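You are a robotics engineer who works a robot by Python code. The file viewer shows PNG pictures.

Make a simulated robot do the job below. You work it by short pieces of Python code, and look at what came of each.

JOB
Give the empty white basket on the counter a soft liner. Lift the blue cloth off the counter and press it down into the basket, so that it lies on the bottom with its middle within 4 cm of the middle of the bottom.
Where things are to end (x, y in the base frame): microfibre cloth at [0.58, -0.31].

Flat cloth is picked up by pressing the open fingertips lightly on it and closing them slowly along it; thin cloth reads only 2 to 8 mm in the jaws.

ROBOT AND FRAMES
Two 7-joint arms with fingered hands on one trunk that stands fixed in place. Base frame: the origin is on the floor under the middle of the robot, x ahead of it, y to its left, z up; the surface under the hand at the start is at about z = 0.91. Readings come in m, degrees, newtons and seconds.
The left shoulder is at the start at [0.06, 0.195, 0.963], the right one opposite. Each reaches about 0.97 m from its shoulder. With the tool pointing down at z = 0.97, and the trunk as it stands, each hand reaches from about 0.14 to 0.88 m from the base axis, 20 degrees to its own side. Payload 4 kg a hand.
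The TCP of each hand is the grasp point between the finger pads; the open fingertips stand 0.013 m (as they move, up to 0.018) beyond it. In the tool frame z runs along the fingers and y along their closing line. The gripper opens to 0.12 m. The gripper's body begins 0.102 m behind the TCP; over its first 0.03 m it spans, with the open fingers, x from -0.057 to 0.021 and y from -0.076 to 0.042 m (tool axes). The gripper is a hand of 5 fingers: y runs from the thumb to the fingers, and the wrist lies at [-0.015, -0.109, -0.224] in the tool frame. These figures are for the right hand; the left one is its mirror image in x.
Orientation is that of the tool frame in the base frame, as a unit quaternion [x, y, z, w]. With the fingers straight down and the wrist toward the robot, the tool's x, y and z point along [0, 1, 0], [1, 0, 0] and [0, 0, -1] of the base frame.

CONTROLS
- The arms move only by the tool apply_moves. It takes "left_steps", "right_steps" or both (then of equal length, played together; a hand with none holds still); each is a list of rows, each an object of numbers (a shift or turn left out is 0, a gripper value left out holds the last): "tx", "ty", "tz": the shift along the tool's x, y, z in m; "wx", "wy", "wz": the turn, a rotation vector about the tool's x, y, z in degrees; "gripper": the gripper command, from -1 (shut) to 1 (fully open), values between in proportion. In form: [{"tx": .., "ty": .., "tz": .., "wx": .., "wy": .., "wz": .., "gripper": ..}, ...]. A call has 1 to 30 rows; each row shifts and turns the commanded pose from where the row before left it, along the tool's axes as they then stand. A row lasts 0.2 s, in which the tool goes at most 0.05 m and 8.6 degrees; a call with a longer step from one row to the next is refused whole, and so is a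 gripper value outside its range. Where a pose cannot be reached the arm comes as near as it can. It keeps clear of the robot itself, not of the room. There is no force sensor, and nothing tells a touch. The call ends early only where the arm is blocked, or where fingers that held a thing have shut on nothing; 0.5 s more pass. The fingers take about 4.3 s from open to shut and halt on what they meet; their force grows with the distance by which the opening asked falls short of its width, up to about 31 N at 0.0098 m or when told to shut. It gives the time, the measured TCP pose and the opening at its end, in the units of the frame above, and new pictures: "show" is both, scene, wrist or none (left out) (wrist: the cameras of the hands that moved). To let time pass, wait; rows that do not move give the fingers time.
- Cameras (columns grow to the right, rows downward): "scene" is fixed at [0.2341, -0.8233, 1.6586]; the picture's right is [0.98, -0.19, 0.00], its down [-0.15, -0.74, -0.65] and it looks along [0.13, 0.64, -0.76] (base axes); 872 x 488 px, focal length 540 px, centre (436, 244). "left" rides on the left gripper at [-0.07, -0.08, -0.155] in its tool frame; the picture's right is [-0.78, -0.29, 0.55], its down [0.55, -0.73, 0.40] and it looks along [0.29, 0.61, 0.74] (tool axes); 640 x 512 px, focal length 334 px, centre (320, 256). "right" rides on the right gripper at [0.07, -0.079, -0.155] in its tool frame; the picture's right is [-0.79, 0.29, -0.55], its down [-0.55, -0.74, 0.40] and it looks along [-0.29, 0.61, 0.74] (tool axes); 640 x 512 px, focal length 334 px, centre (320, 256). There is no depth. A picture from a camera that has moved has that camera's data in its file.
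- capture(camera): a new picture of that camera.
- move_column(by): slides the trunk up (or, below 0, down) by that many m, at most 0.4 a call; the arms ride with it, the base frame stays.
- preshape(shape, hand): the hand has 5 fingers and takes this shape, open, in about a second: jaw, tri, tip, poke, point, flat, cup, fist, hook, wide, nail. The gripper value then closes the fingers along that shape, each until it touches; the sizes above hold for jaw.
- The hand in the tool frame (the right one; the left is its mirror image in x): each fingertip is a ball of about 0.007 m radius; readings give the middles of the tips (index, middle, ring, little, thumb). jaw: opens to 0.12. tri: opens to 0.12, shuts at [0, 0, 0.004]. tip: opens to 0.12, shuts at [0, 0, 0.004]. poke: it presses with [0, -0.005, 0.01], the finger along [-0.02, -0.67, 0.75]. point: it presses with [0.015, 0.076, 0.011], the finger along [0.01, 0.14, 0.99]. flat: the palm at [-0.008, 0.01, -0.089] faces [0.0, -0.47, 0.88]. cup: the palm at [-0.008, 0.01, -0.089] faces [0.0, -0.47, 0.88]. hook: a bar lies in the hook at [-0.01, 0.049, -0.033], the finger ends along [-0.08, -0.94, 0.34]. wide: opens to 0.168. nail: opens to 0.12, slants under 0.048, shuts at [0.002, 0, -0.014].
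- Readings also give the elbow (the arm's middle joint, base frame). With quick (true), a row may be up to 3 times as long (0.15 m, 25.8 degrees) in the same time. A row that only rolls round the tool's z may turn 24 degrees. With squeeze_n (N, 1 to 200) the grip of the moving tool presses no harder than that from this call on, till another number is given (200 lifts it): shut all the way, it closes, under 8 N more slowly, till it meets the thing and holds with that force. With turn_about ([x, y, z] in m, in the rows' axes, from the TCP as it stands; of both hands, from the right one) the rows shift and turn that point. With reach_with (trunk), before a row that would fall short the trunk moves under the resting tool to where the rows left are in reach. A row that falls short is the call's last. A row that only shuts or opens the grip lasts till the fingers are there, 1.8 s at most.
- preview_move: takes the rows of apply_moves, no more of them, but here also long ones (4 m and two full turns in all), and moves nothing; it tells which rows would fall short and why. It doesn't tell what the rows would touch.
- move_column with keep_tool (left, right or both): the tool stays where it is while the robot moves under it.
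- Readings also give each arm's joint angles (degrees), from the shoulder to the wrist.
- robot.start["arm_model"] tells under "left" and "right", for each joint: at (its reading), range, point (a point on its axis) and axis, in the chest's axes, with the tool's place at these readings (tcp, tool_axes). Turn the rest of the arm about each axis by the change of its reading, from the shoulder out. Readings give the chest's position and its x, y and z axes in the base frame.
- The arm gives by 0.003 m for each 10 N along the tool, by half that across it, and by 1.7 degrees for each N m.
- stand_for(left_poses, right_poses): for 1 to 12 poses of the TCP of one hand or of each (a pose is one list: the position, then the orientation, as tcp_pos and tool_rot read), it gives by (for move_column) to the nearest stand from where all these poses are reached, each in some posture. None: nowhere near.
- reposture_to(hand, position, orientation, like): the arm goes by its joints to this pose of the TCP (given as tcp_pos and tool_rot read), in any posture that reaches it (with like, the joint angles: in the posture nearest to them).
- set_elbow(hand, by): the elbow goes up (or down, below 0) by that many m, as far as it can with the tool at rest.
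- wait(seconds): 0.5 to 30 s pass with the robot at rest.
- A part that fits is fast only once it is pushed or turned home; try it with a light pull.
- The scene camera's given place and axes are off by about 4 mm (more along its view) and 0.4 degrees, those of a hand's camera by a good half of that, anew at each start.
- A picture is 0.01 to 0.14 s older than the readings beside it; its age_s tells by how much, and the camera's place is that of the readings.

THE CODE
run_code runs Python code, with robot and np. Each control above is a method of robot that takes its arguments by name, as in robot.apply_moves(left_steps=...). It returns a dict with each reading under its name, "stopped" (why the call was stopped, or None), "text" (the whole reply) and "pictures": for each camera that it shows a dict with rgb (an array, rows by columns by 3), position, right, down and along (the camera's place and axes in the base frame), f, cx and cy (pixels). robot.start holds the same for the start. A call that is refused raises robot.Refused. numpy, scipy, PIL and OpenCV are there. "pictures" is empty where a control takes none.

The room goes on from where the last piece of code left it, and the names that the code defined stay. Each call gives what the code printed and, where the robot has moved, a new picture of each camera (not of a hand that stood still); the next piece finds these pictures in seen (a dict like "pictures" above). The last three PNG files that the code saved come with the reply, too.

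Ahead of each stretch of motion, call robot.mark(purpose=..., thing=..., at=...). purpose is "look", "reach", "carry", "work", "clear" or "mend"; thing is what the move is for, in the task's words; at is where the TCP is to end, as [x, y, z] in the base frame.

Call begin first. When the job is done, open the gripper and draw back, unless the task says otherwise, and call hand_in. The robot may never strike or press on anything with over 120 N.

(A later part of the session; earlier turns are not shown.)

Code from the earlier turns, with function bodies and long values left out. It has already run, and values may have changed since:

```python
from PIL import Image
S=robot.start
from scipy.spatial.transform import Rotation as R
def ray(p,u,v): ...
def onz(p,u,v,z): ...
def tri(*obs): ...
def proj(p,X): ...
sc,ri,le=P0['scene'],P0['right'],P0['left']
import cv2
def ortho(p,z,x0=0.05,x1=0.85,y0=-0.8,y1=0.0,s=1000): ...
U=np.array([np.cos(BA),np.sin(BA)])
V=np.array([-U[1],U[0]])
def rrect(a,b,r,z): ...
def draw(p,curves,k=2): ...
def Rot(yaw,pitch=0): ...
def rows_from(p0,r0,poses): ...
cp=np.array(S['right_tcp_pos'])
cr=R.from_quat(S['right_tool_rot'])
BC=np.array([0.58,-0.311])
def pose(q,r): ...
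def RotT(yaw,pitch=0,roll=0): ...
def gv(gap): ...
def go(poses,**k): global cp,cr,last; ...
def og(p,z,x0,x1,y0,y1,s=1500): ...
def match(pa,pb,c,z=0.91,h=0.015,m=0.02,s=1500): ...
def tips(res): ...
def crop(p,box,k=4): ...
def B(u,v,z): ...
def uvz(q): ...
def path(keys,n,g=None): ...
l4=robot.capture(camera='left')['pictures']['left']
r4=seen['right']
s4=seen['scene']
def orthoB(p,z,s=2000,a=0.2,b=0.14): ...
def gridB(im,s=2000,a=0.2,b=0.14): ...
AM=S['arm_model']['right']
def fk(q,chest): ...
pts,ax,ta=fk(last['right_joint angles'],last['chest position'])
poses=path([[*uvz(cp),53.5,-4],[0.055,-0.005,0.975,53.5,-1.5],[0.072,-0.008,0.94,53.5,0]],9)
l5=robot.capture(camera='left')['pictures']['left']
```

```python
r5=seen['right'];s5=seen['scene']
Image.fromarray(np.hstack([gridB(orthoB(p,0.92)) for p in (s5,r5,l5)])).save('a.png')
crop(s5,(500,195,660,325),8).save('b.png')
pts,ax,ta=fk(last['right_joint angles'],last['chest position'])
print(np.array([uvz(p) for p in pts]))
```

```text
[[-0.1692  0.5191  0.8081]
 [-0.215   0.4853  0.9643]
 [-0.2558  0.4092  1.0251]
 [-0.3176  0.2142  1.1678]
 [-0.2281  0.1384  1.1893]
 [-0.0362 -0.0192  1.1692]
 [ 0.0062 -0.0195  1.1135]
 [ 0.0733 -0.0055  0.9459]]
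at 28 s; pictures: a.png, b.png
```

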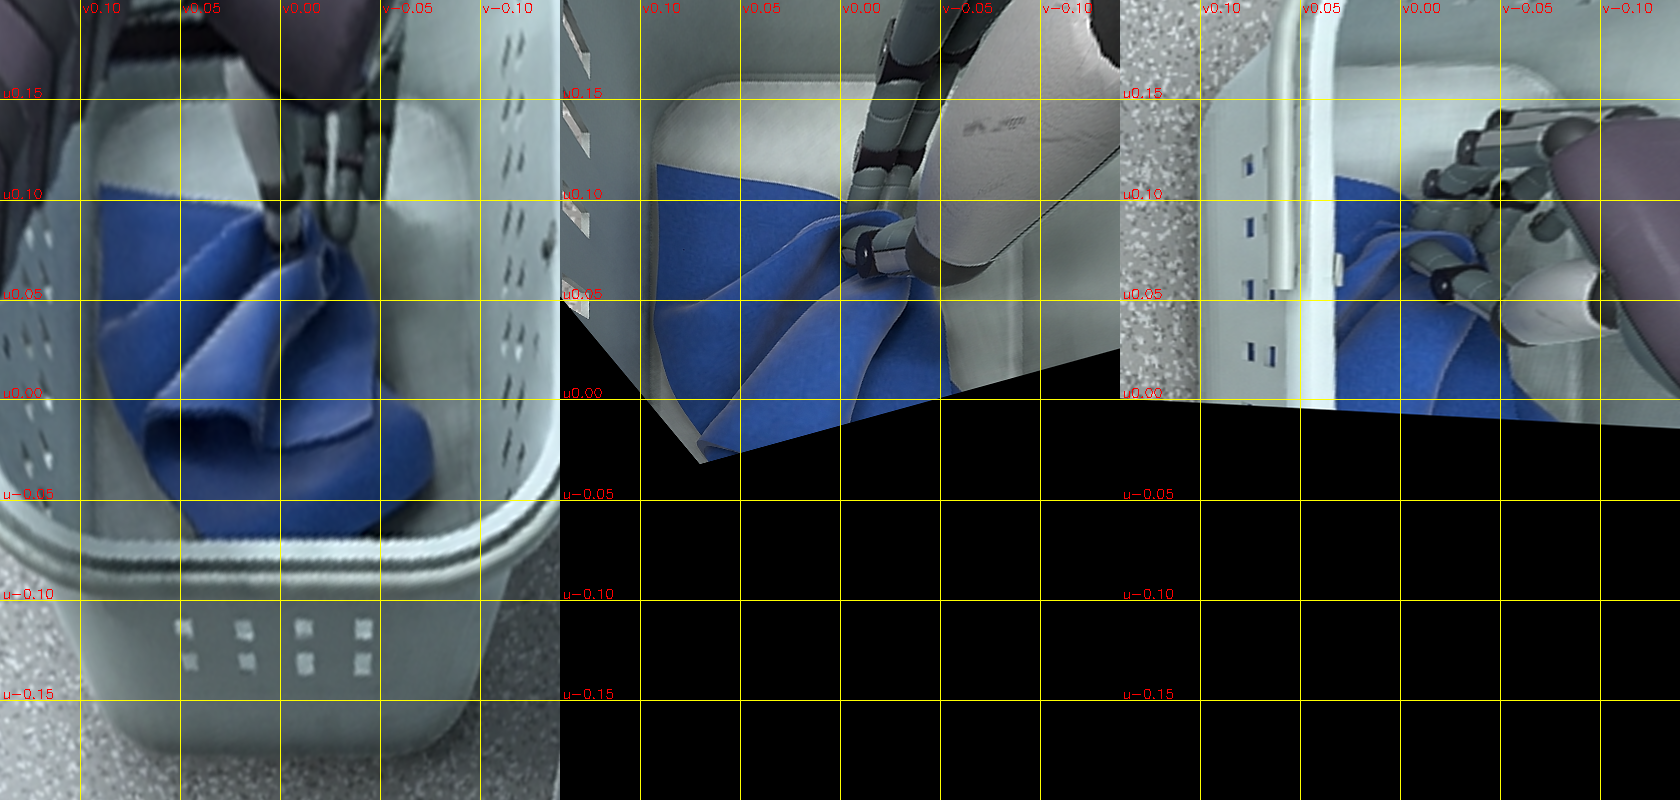

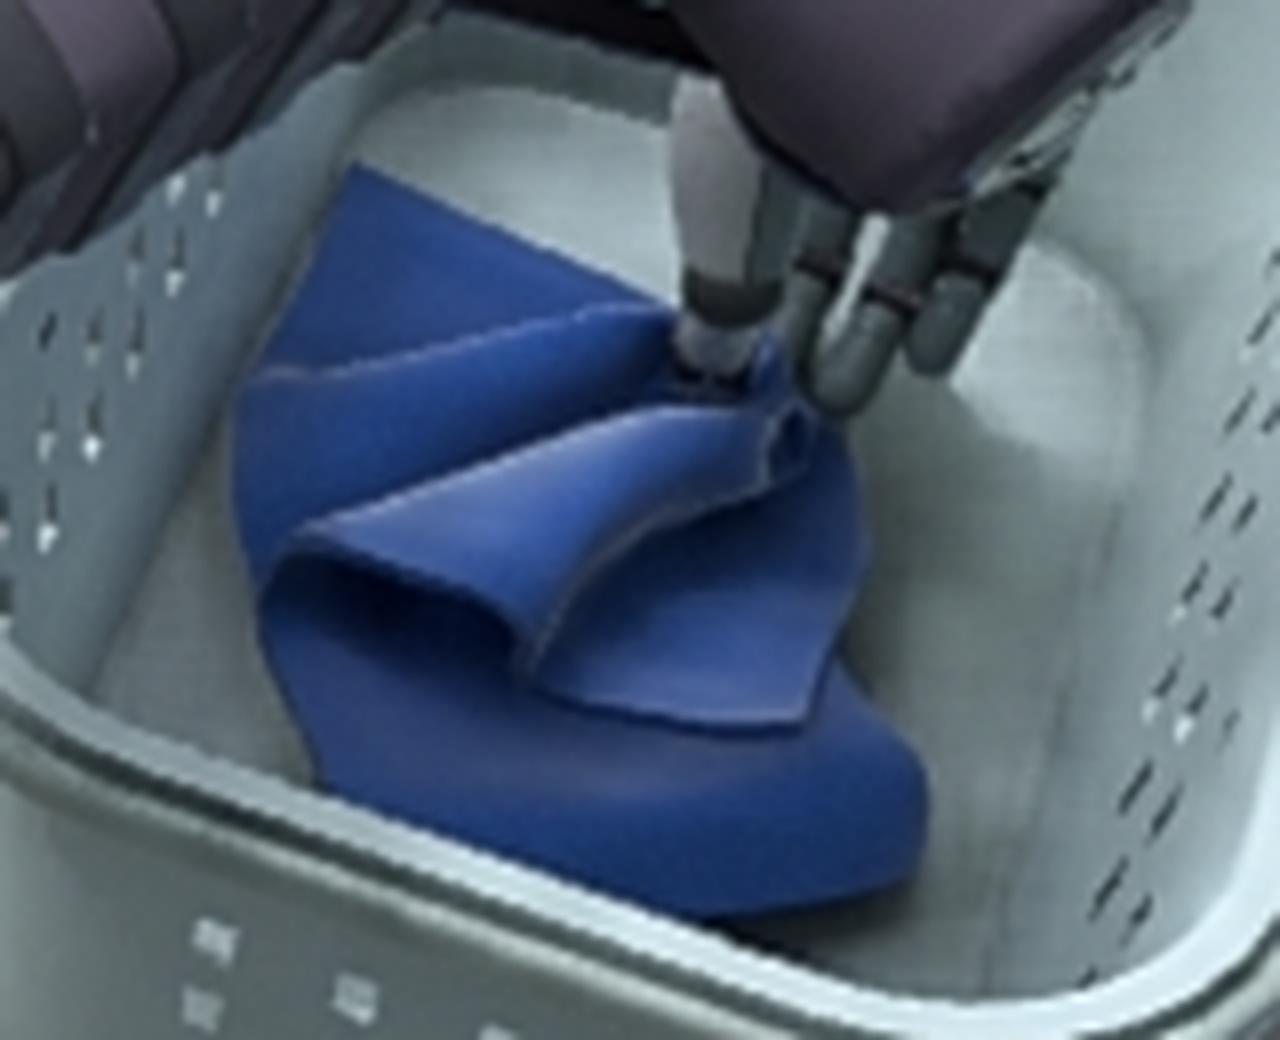

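```python
robot.mark(purpose='work',thing='blue cloth',at=[float(x) for x in B(0.076,-0.01,0.926)])
poses=path([[*uvz(cp),53.5,0],[0.076,-0.01,0.924,53.5,0]],5)
go(poses);print(tips(last))
```

```text
None cmd [ 0.6332 -0.2559  0.924 ]
t: 28.9
right_tcp_pos: [0.6334, -0.2529, 0.9324]
right_tool_rot: [0.312, 0.95, 0.004, 0.007]
right_finger_gap: 0.0017
right_shape: jaw
right_fingertips: [[-0.001, 0.0127, 0.0055], [-0.0122, 0.0099, 0.0053], [-0.0283, 0.0031, 0.0004], [-0.0425, 0.0056, -0.0146], [0.0023, -0.0038, 0.0025]]
right_joint angles: [-125.6, -38.6, -103.2, 93.2, -38.5, 54.9, -30.4]
right_elbow: [0.2199, -0.4381, 1.162]
right joints allow a turn about the tool's z of: [90.0, -20.0]
trunk travel left (down, up): [-0.385, 0.205]
chest position: [0.0016, -0.0012, 0.9638]
chest axes: [[1.0, -0.0001, -0.001], [0.0001, 1.0, 0.0007], [0.001, -0.0007, 1.0]]
[[ 0.6418 -0.2432  0.9271]
 [ 0.6492 -0.2521  0.9274]
 [ 0.658  -0.2672  0.9323]
 [ 0.6707 -0.2736  0.9475]
 [ 0.6293 -0.2546  0.9298]]
at 29 s; pictures: scene, right
```

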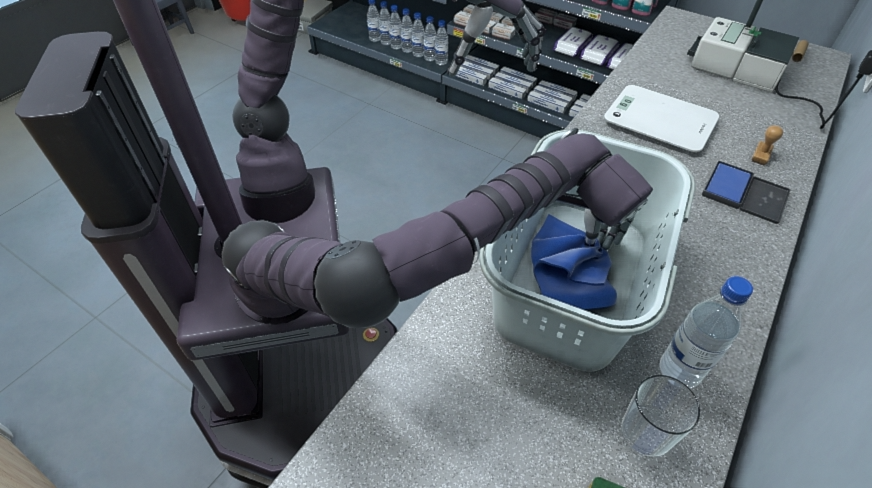

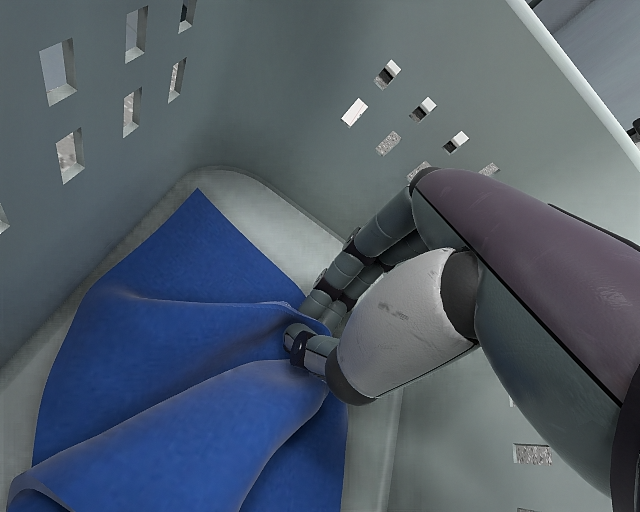

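```python
r6=seen['right'];s6=seen['scene']
l6=robot.capture(camera='left')['pictures']['left']
def ana(a,b,box,k):
    A=np.array(crop(a,box,k).convert('L'));Bm=np.array(crop(b,box,k).convert('L'))
    return Image.fromarray(np.stack([A,Bm,Bm],-1))
ana(sc,s6,(460,110,770,400),4).save('a.png')
ana(le,l6,(360,0,640,300),4).save('b.png')
```

```text
at 29 s; pictures: a.png, b.png
```

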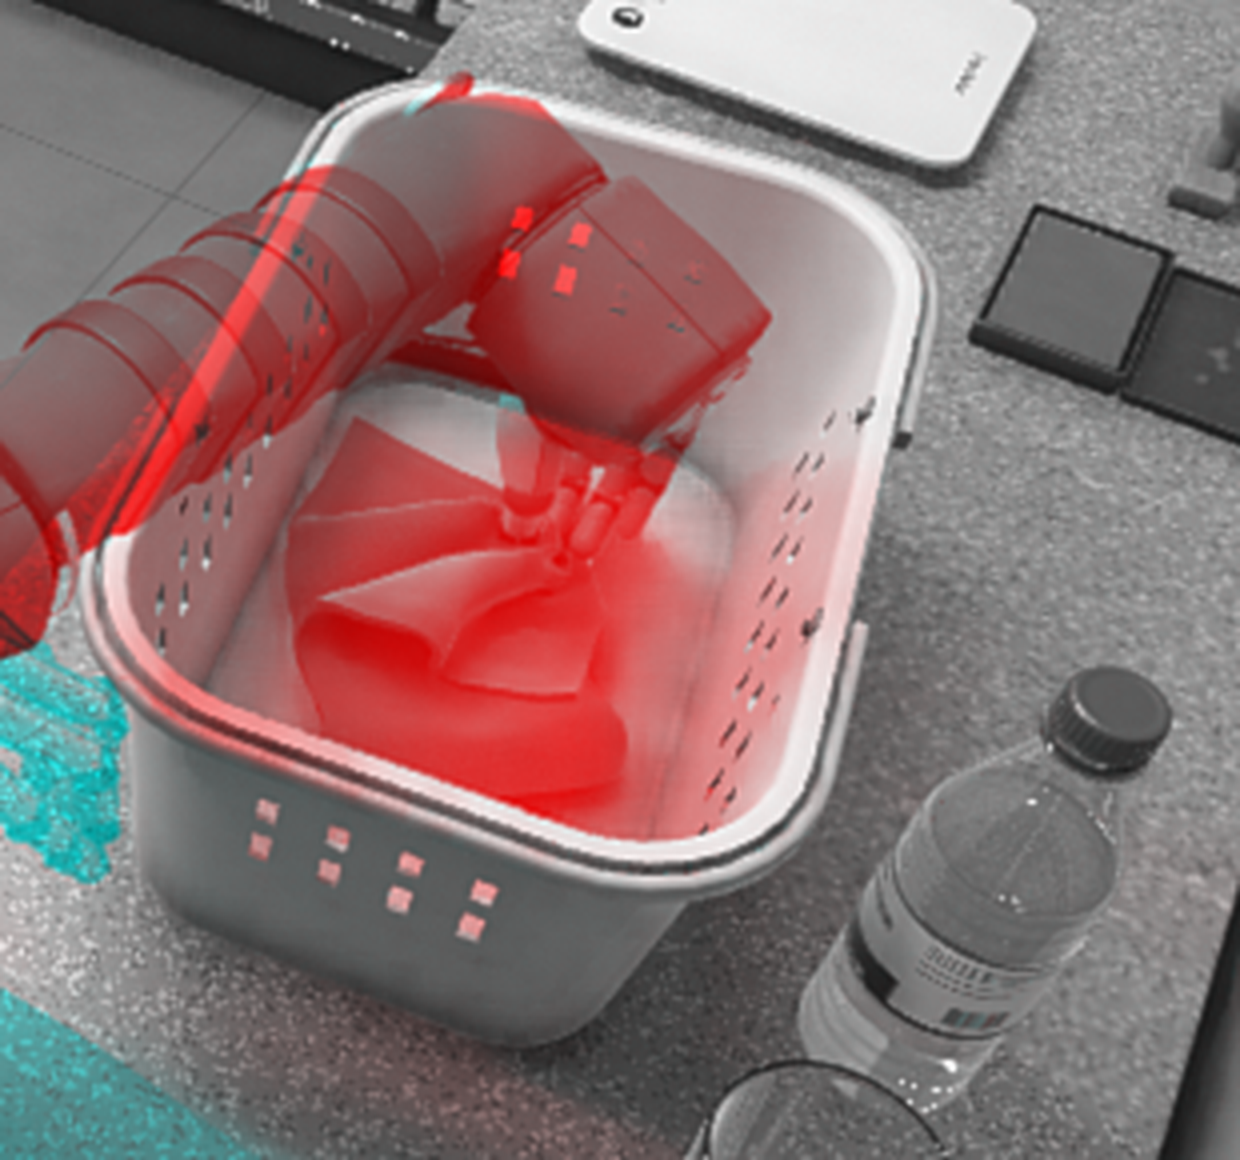

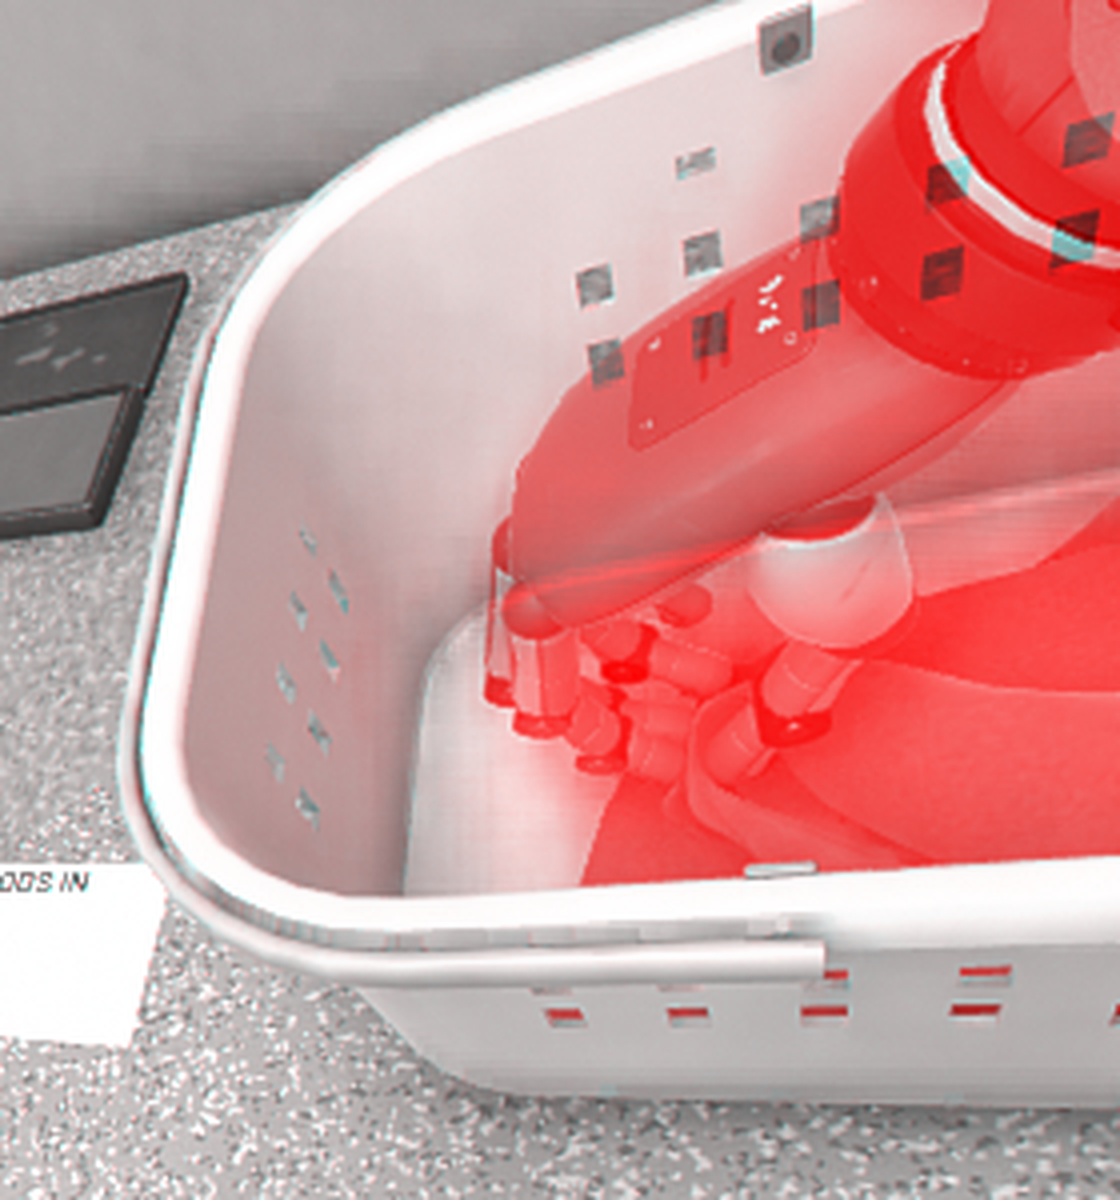

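```python
poses=[]
for i,g in enumerate(np.linspace(0.004,0.06,11)):
    t=i/10
    poses.append((B(0.076+0.010*t,-0.01,0.9285),cr,gv(g)))
go(poses);print(tips(last))
s7=robot.capture(camera='scene')['pictures']['scene'];crop(s7,(500,195,660,325),8).save('b.png')
```

```text
None cmd [ 0.6392 -0.2478  0.9285]
t: 31.7
right_tcp_pos: [0.6381, -0.246, 0.9278]
right_tool_rot: [0.312, 0.95, 0.0, 0.003]
right_finger_gap: 0.0606
right_shape: jaw
right_fingertips: [[0.0067, 0.0387, 0.0055], [-0.0104, 0.0371, 0.0046], [-0.0281, 0.037, 0.0001], [-0.0416, 0.0401, -0.0155], [0.0006, -0.0387, 0.0038]]
right_joint angles: [-127.7, -39.4, -104.2, 92.2, -39.4, 55.4, -29.3]
right_elbow: [0.2302, -0.4358, 1.1568]
right joints allow a turn about the tool's z of: [80.0, -20.0]
trunk travel left (down, up): [-0.385, 0.205]
chest position: [0.0017, -0.0009, 0.962]
chest axes: [[1.0, 0.0, -0.0018], [0.0, 1.0, 0.0008], [0.0018, -0.0008, 1.0]]
[[ 0.6557 -0.2109  0.9223]
 [ 0.6685 -0.2223  0.9233]
 [ 0.6827 -0.2329  0.9279]
 [ 0.6953 -0.2383  0.9436]
 [ 0.6147 -0.2768  0.9239]]
at 32 s; pictures: scene, right, b.png
```

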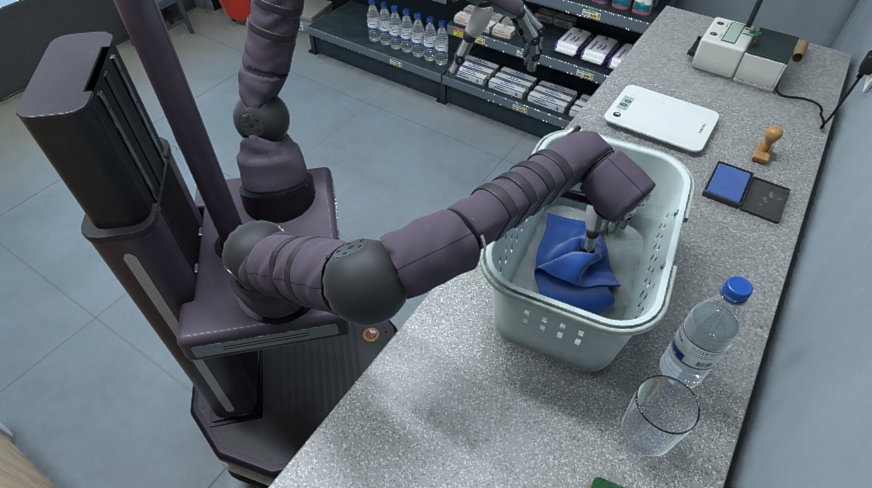

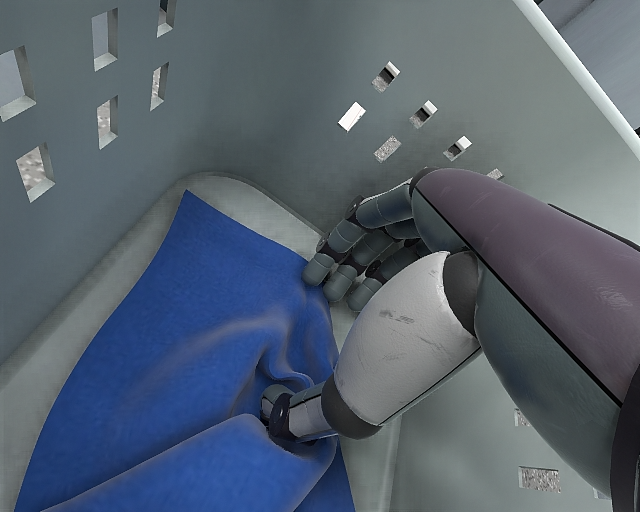

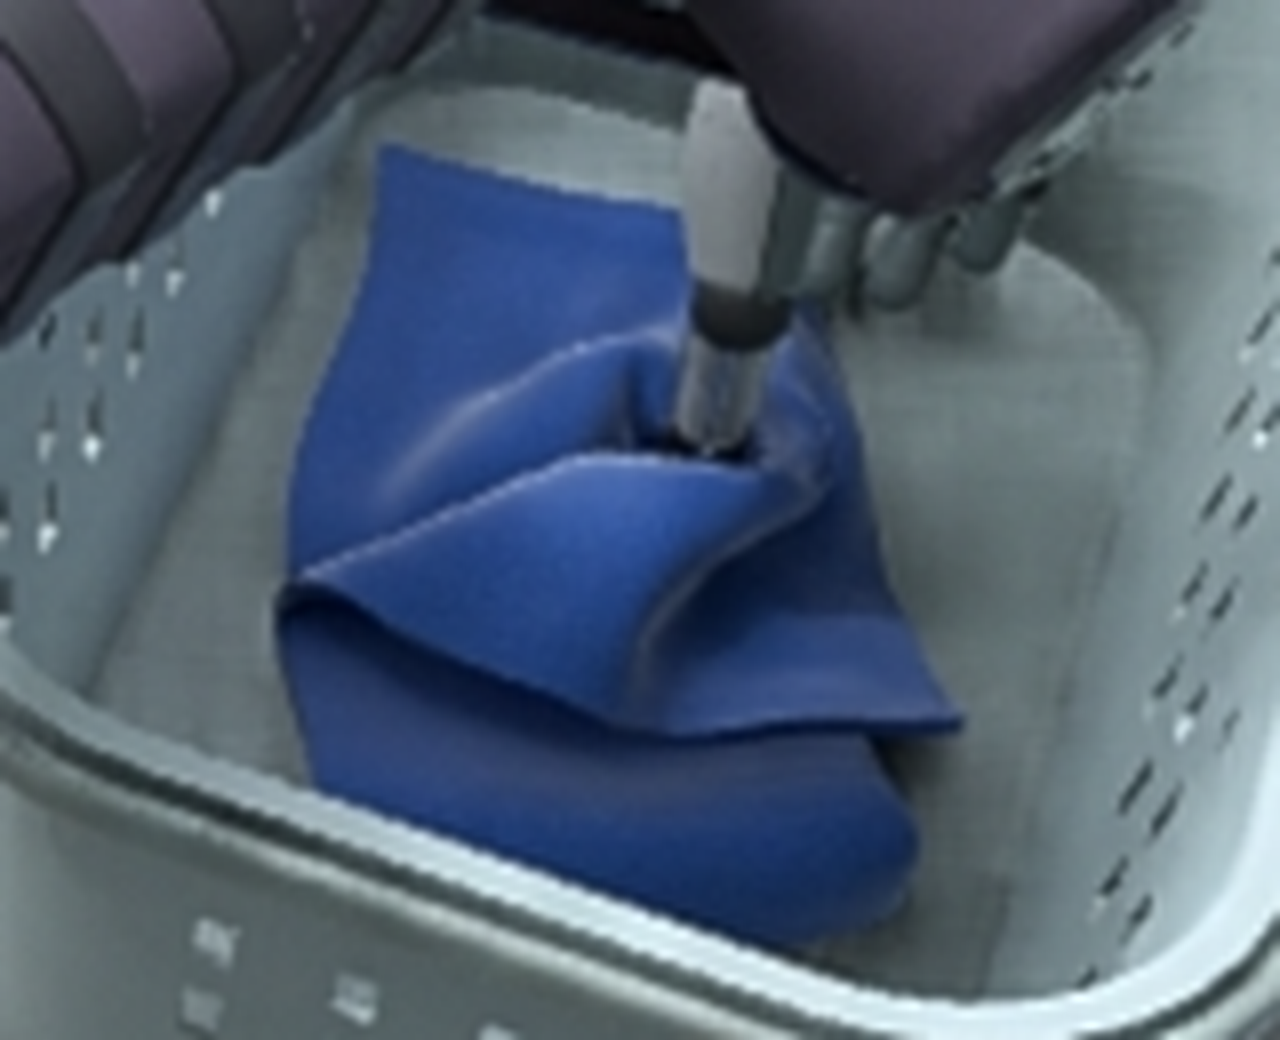

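```python
r7=seen['right']
robot.mark(purpose='reach',thing='blue cloth',at=[float(x) for x in B(0.0,-0.01,1.0)])
poses=path([[*uvz(cp),53.5,0],[0.085,-0.01,0.965,53.5,0],[0.055,-0.01,1.0,53.5,0],[0.0,-0.01,1.005,53.5,0]],11)
pv=robot.preview_move(right_steps=rows_from(cp,cr,poses))['text'].split('\n')[0];print(pv)
if pv.startswith('every'): go(poses)
s8=robot.capture(camera='scene')['pictures']['scene'];crop(s8,(500,195,660,325),8).save('b.png')
r8=robot.capture(camera='right')['pictures']['right'];l8=robot.capture(camera='left')['pictures']['left']
Image.fromarray(np.hstack([gridB(orthoB(p,0.92)) for p in (s8,r8,l8)])).save('a.png')
```

```text
every row is in reach
None cmd [ 0.588  -0.3169  1.005 ]
t: 34.5
right_tcp_pos: [0.5862, -0.3149, 1.0048]
right_tool_rot: [0.313, 0.95, 0.001, -0.002]
right_finger_gap: 0.0602
right_shape: jaw
right_fingertips: [[0.0063, 0.0363, 0.0056], [-0.0104, 0.0371, 0.0046], [-0.0284, 0.038, -0.0008], [-0.0416, 0.0401, -0.0155], [0.0006, -0.0387, 0.0038]]
right_joint angles: [-114.0, -33.2, -91.8, 88.4, -30.7, 66.9, -36.3]
right_elbow: [0.1743, -0.4474, 1.183]
right joints allow a turn about the tool's z of: [120.0, -40.0]
trunk travel left (down, up): [-0.385, 0.205]
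chest position: [0.0016, -0.0011, 0.962]
chest axes: [[1.0, 0.0, -0.0017], [0.0, 1.0, 0.001], [0.0017, -0.001, 1.0]]
at 35 s; pictures: scene, right, b.png, a.png
```

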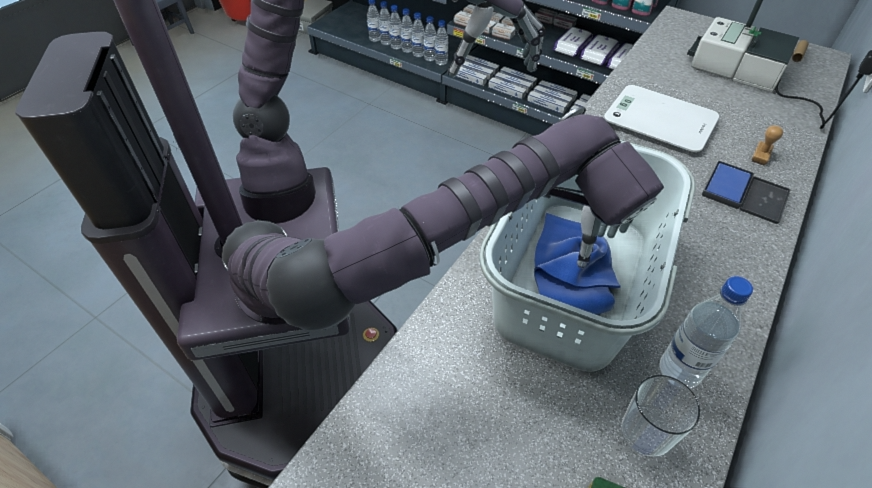

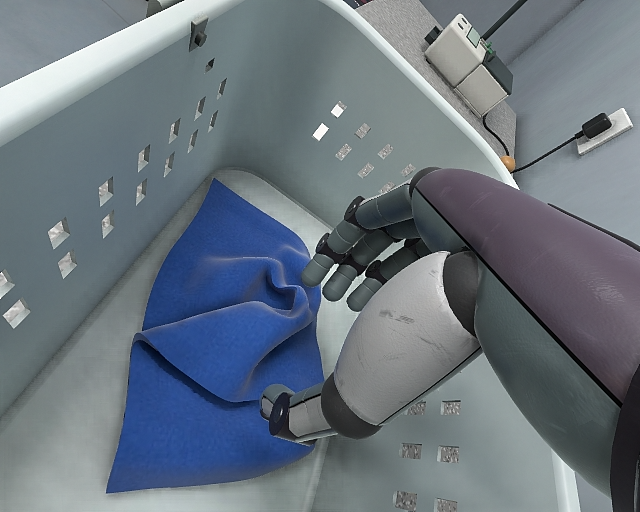

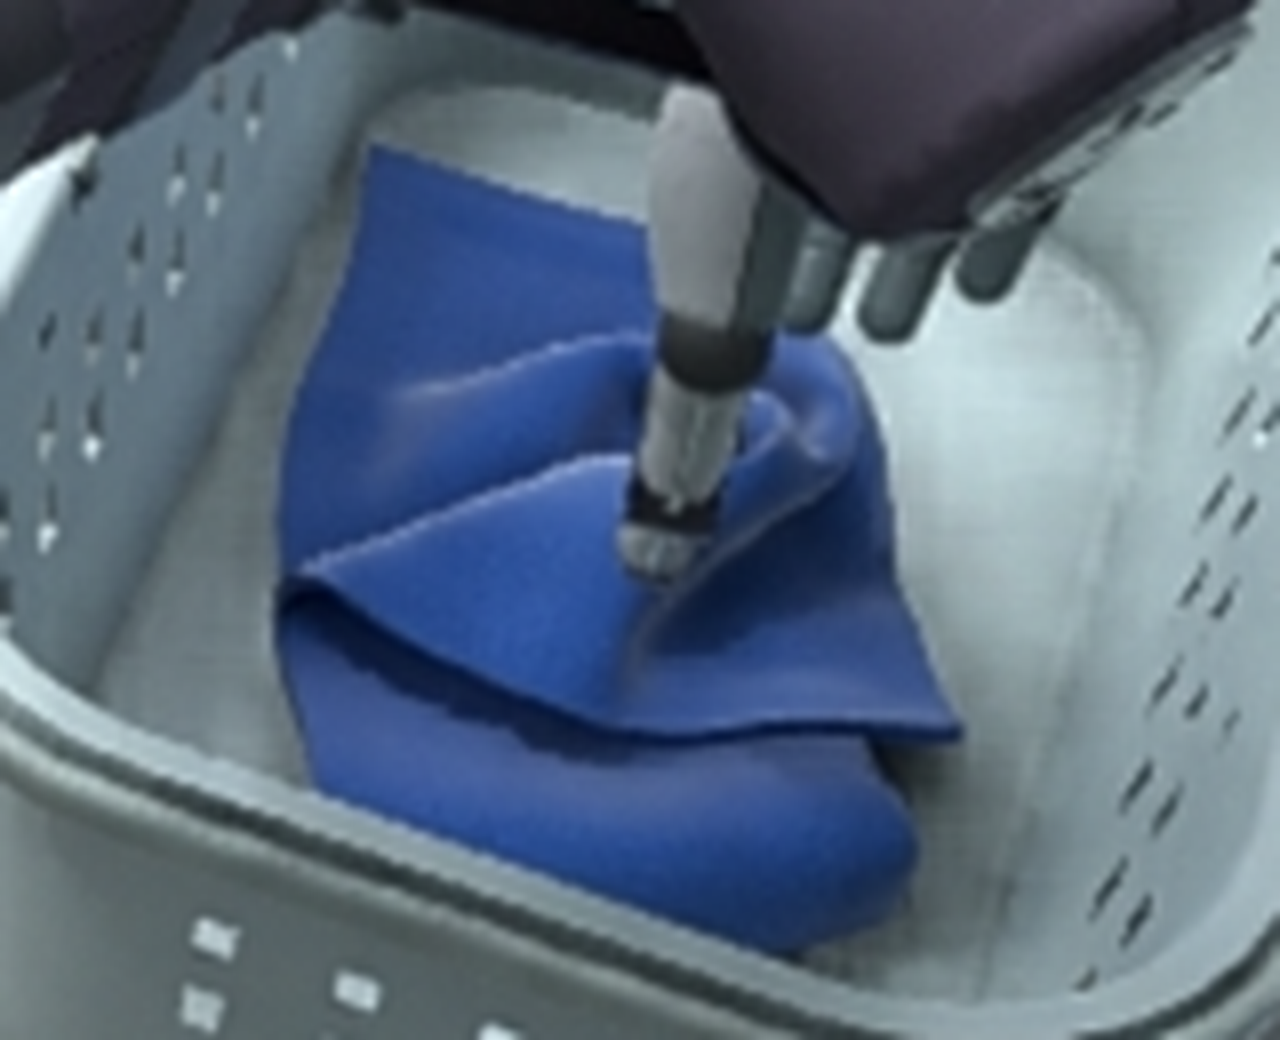

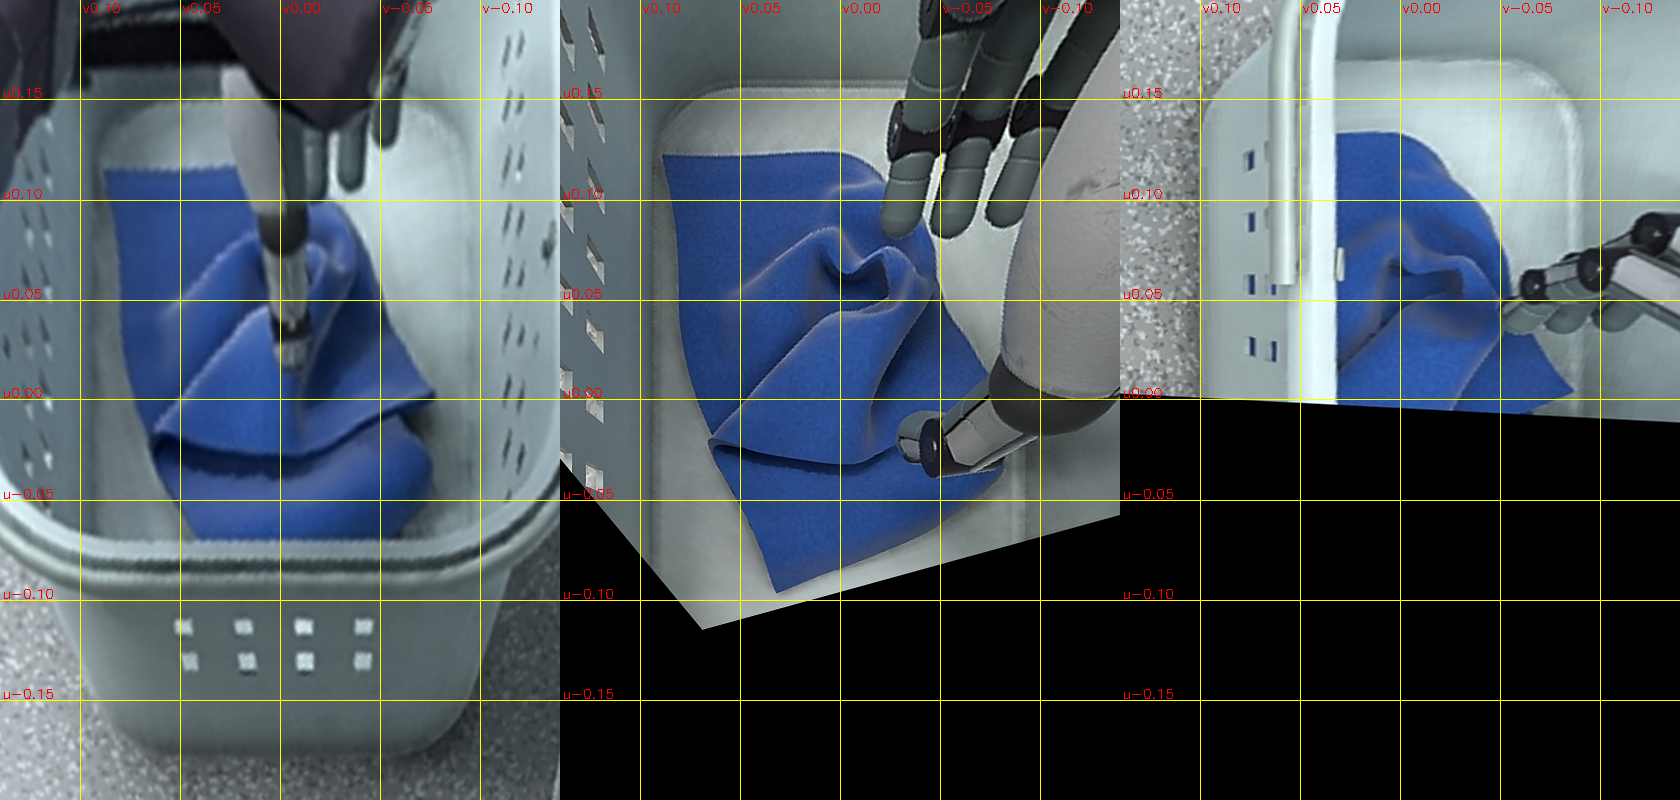

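```python
def sp(x,y): return (s8,500+x/8,195+y/8)
for nme,a,b in [('A',sp(372,143),(r8,213.5,177.5)),('Zfold end',sp(283,592),(r8,134,337)),('ridge',sp(622,335),(r8,270,258)),('flap knee',sp(590,457),(r8,259,301)),('flap edge',sp(640,730),(r8,238,402))]:
    x,e=tri(a,b);print(nme,uvz(x),e)
def mask(im):
    im=im.astype(int);return (im[...,2]-im[...,0]>35)&(im[...,2]-im[...,1]>18)
M=mask(orthoB(r8,0.925))|np.roll(mask(orthoB(s8,0.925)),-12,0)
rr,cc=np.nonzero(M);print('area',M.sum()/4e6,'centroid u,v',0.2-rr.mean()/2000,0.14-cc.mean()/2000)
crop(r8,(80,150,380,510),3).save('a.png')
```

```text
A [0.1629 0.0955 0.8722] [0.0003, 0.0003]
Zfold end [-0.0223  0.0652  0.9197] [0.0008, 0.0008]
ridge [0.0752 0.0162 0.9297] [0.0026, 0.0026]
flap knee [0.0323 0.0113 0.9363] [0.0039, 0.0039]
flap edge [-0.0293 -0.0143  0.9234] [0.0016, 0.0016]
area 0.0251425 centroid u,v 0.01927347121407974 0.008329934374067843
at 35 s; pictures: a.png
```

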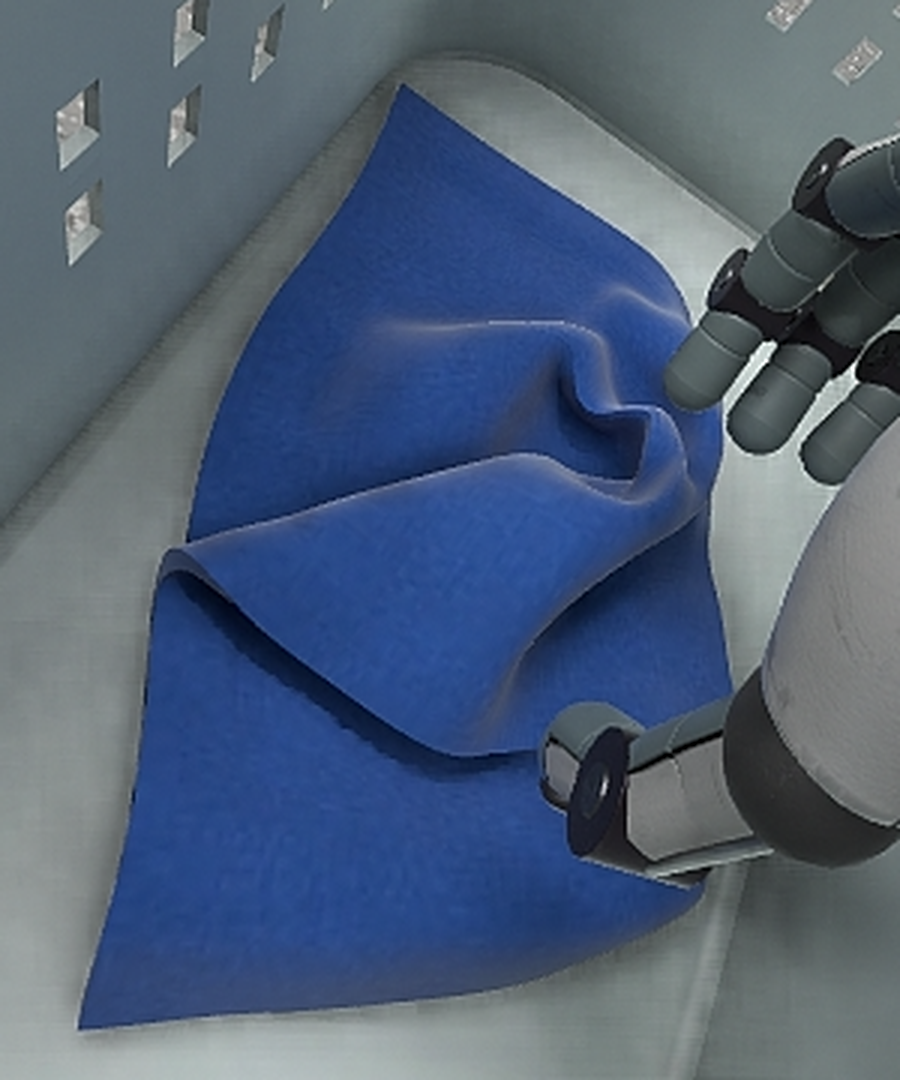

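```python
robot.mark(purpose='work',thing='blue cloth',at=[float(x) for x in B(-0.025,-0.008,0.93)])
ps=path([[*uvz(cp),53.5,0],[0.005,-0.012,0.9315,53.5,-5]],10)
poses=[(q,r,gv(min(0.10,0.06+0.006*(i+1)))) for i,(q,r,g) in enumerate(ps)]
pv=robot.preview_move(right_steps=rows_from(cp,cr,poses+[(B(-0.028,-0.008,0.929),Rot(53.5,-4),None)]))['text'].split('\n')[0];print(pv)
if pv.startswith('every'): go(poses)
print(np.array([uvz(t) for t in tips(last)]))
s9=robot.capture(camera='scene')['pictures']['scene'];ana(sc,s9,(460,110,770,400),3).save('a.png')
```

```text
every row is in reach
None cmd [ 0.5926 -0.3141  0.9315]
t: 37.1
right_tcp_pos: [0.5917, -0.313, 0.9355]
right_tool_rot: [0.312, 0.949, 0.036, 0.012]
right_finger_gap: 0.1002
right_shape: jaw
right_fingertips: [[0.0067, 0.0569, 0.005], [-0.0106, 0.0574, 0.0052], [-0.028, 0.0582, 0.001], [-0.0432, 0.0597, -0.0154], [-0.0009, -0.0579, 0.0034]]
right_joint angles: [-108.9, -37.7, -92.9, 97.0, -32.0, 55.7, -39.2]
right_elbow: [0.1662, -0.4718, 1.1585]
right joints allow a turn about the tool's z of: [130.0, -50.0]
trunk travel left (down, up): [-0.385, 0.205]
chest position: [0.0012, -0.0008, 0.9621]
chest axes: [[1.0, 0.0001, -0.0012], [-0.0001, 1.0, 0.0007], [0.0012, -0.0007, 1.0]]
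[[ 0.0625 -0.0038  0.9348]
 [ 0.063  -0.0211  0.9347]
 [ 0.0635 -0.0385  0.9389]
 [ 0.0638 -0.0537  0.9554]
 [-0.0521 -0.0116  0.9277]]
at 37 s; pictures: scene, right, a.png
```

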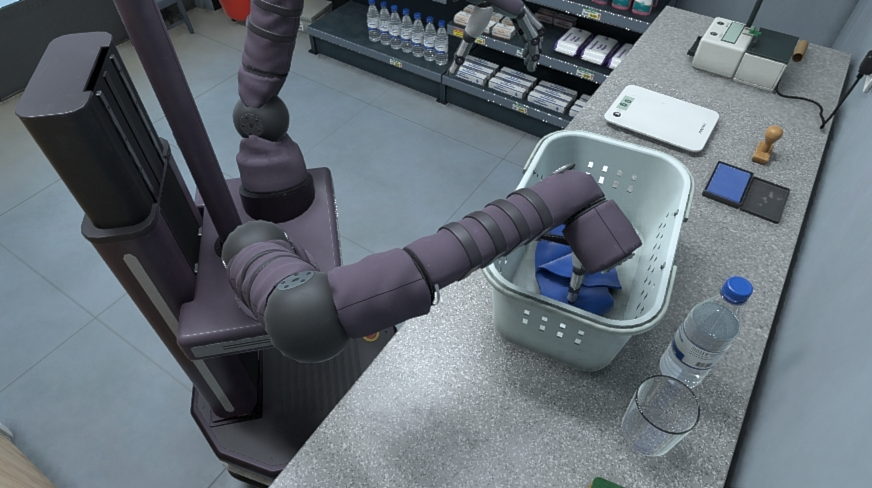

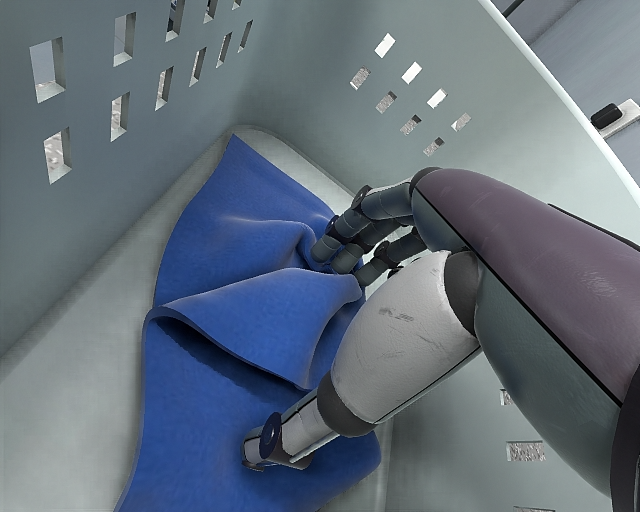

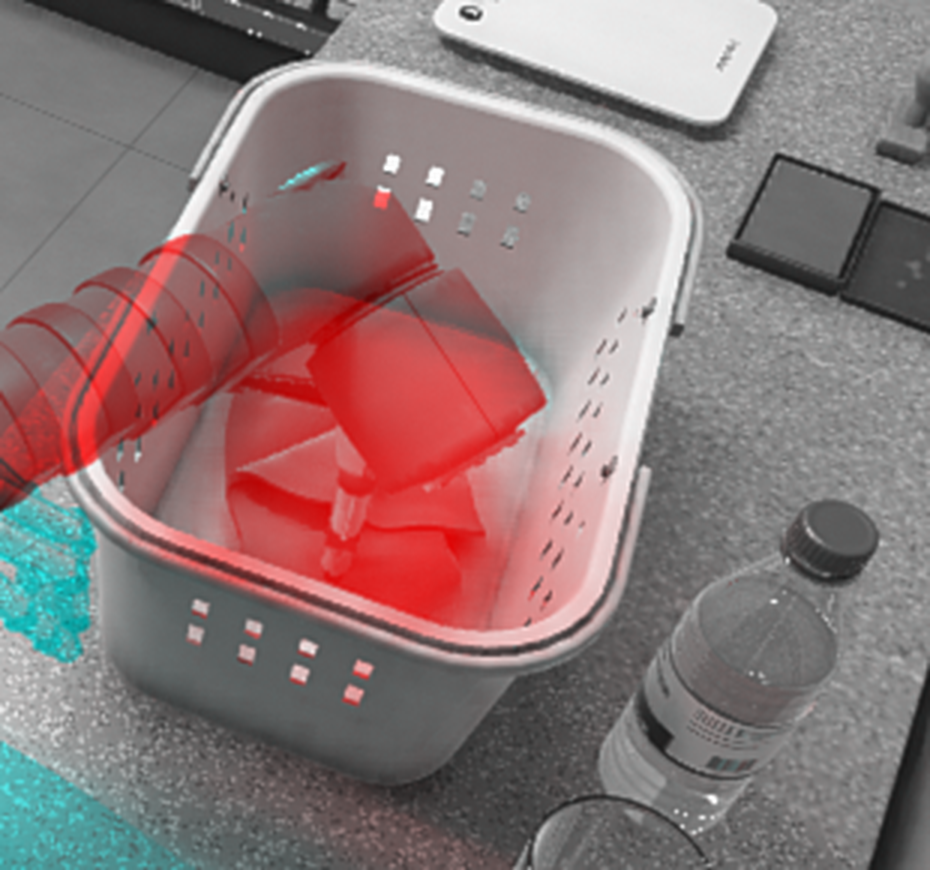

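```python
r9=seen['right']
poses=[]
for i in range(1,8):
    t=i/7
    poses.append((B(0.005-0.012*t,-0.012+0.002*t,0.933),Rot(53.5,-5),gv(0.10+0.02*t)))
go(poses)
print(np.array([uvz(t) for t in tips(last)]))
s9=robot.capture(camera='scene')['pictures']['scene'];ana(sc,s9,(460,110,770,400),3).save('a.png')
```

```text
None cmd [ 0.5839 -0.3226  0.933 ]
t: 39.1
right_tcp_pos: [0.5829, -0.322, 0.9342]
right_tool_rot: [0.311, 0.95, 0.037, 0.011]
right_finger_gap: 0.1111
right_shape: jaw
right_fingertips: [[0.0052, 0.0669, 0.0053], [-0.0113, 0.067, 0.006], [-0.0271, 0.0681, -0.0003], [-0.0426, 0.0695, -0.0181], [0.0013, -0.0626, 0.003]]
right_joint angles: [-106.3, -37.3, -91.5, 97.9, -31.2, 56.0, -40.4]
right_elbow: [0.1564, -0.4777, 1.1587]
right joints allow a turn about the tool's z of: [50.0, -60.0]
trunk travel left (down, up): [-0.385, 0.205]
chest position: [0.0013, -0.0009, 0.962]
chest axes: [[1.0, 0.0, -0.0014], [0.0, 1.0, 0.0008], [0.0014, -0.0008, 1.0]]
[[ 0.06   -0.0034  0.9341]
 [ 0.0602 -0.0199  0.9334]
 [ 0.0609 -0.0357  0.9397]
 [ 0.061  -0.0512  0.9575]
 [-0.0693 -0.0078  0.9264]]
at 39 s; pictures: scene, right, a.png
```

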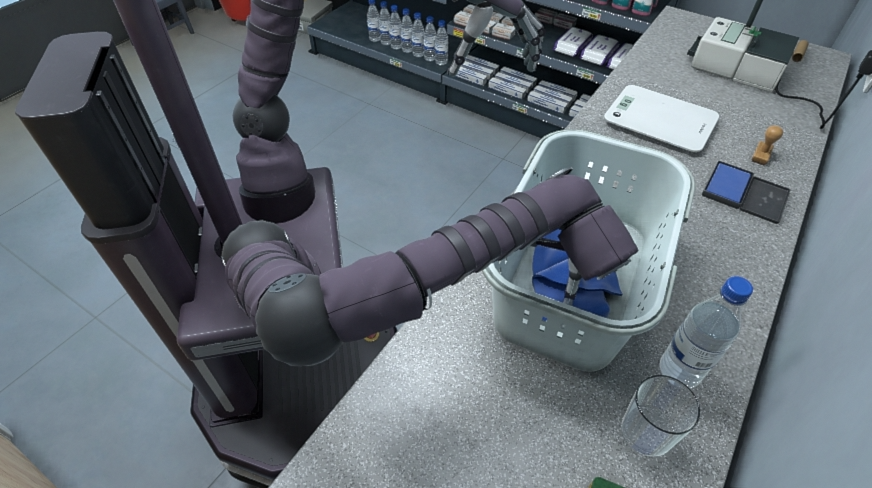

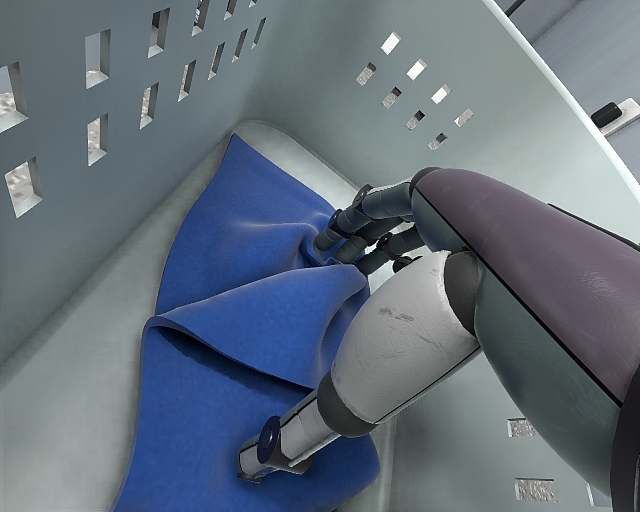

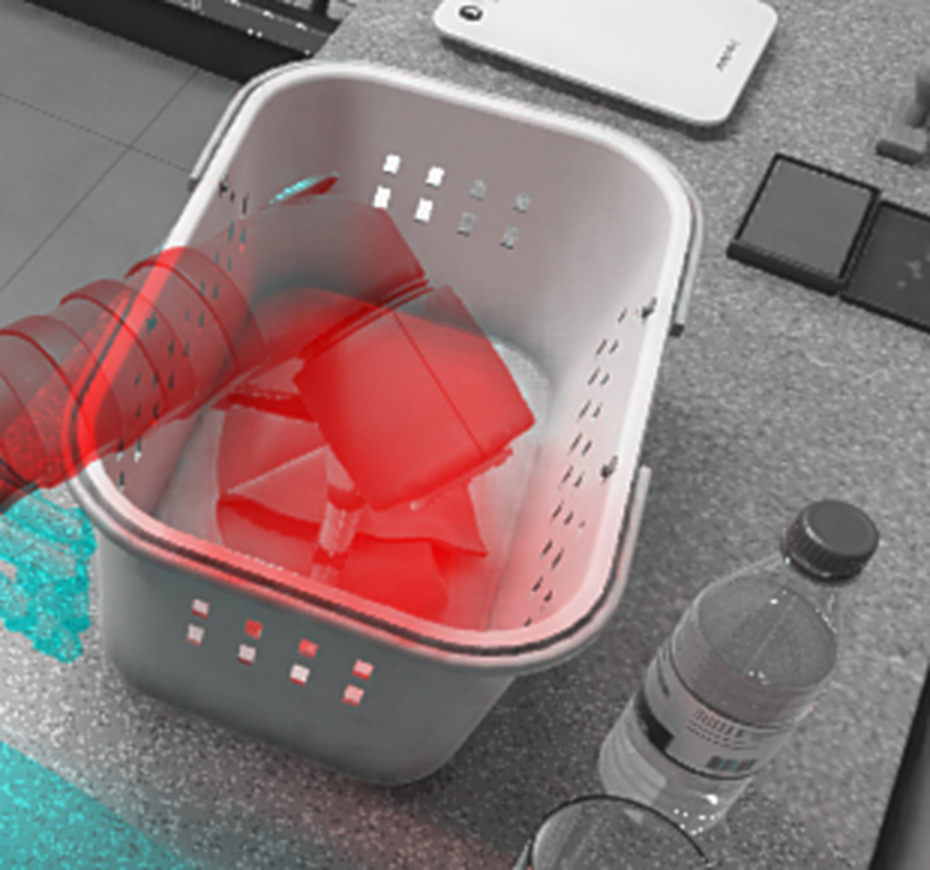

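```python
poses=path([[*uvz(cp),53.5,-5],[-0.026,-0.007,0.9315,53.5,-4]],6)
go(poses)
print(np.array([uvz(t) for t in tips(last)]))
s10=robot.capture(camera='scene')['pictures']['scene'];ana(sc,s10,(460,110,770,400),3).save('a.png')
r10=robot.capture(camera='right')['pictures']['right'];l10=robot.capture(camera='left')['pictures']['left']
Image.fromarray(np.hstack([gridB(orthoB(p,0.92)) for p in (s10,r10,l10)])).save('b.png')
```

```text
None cmd [ 0.5702 -0.3361  0.9315]
t: 43.0
right_tcp_pos: [0.5695, -0.3353, 0.9346]
right_tool_rot: [0.312, 0.949, 0.03, 0.011]
right_finger_gap: 0.1085
right_shape: jaw
right_fingertips: [[0.0052, 0.0669, 0.0053], [-0.0109, 0.0668, 0.0037], [-0.0271, 0.0681, -0.0003], [-0.0426, 0.0695, -0.0181], [0.003, -0.0617, 0.0025]]
right_joint angles: [-102.9, -36.7, -89.7, 99.0, -30.4, 56.8, -41.8]
right_elbow: [0.1428, -0.4741, 1.1597]
right joints allow a turn about the tool's z of: [50.0, -70.0]
trunk travel left (down, up): [-0.385, 0.205]
chest position: [0.0013, -0.0009, 0.962]
chest axes: [[1.0, 0.0, -0.0013], [0.0, 1.0, 0.0008], [0.0013, -0.0008, 1.0]]
[[ 0.0413 -0.0007  0.9336]
 [ 0.0411 -0.0168  0.9352]
 [ 0.0422 -0.033   0.9393]
 [ 0.0425 -0.0484  0.9572]
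 [-0.0872 -0.0031  0.9282]]
at 43 s; pictures: scene, right, a.png, b.png
```

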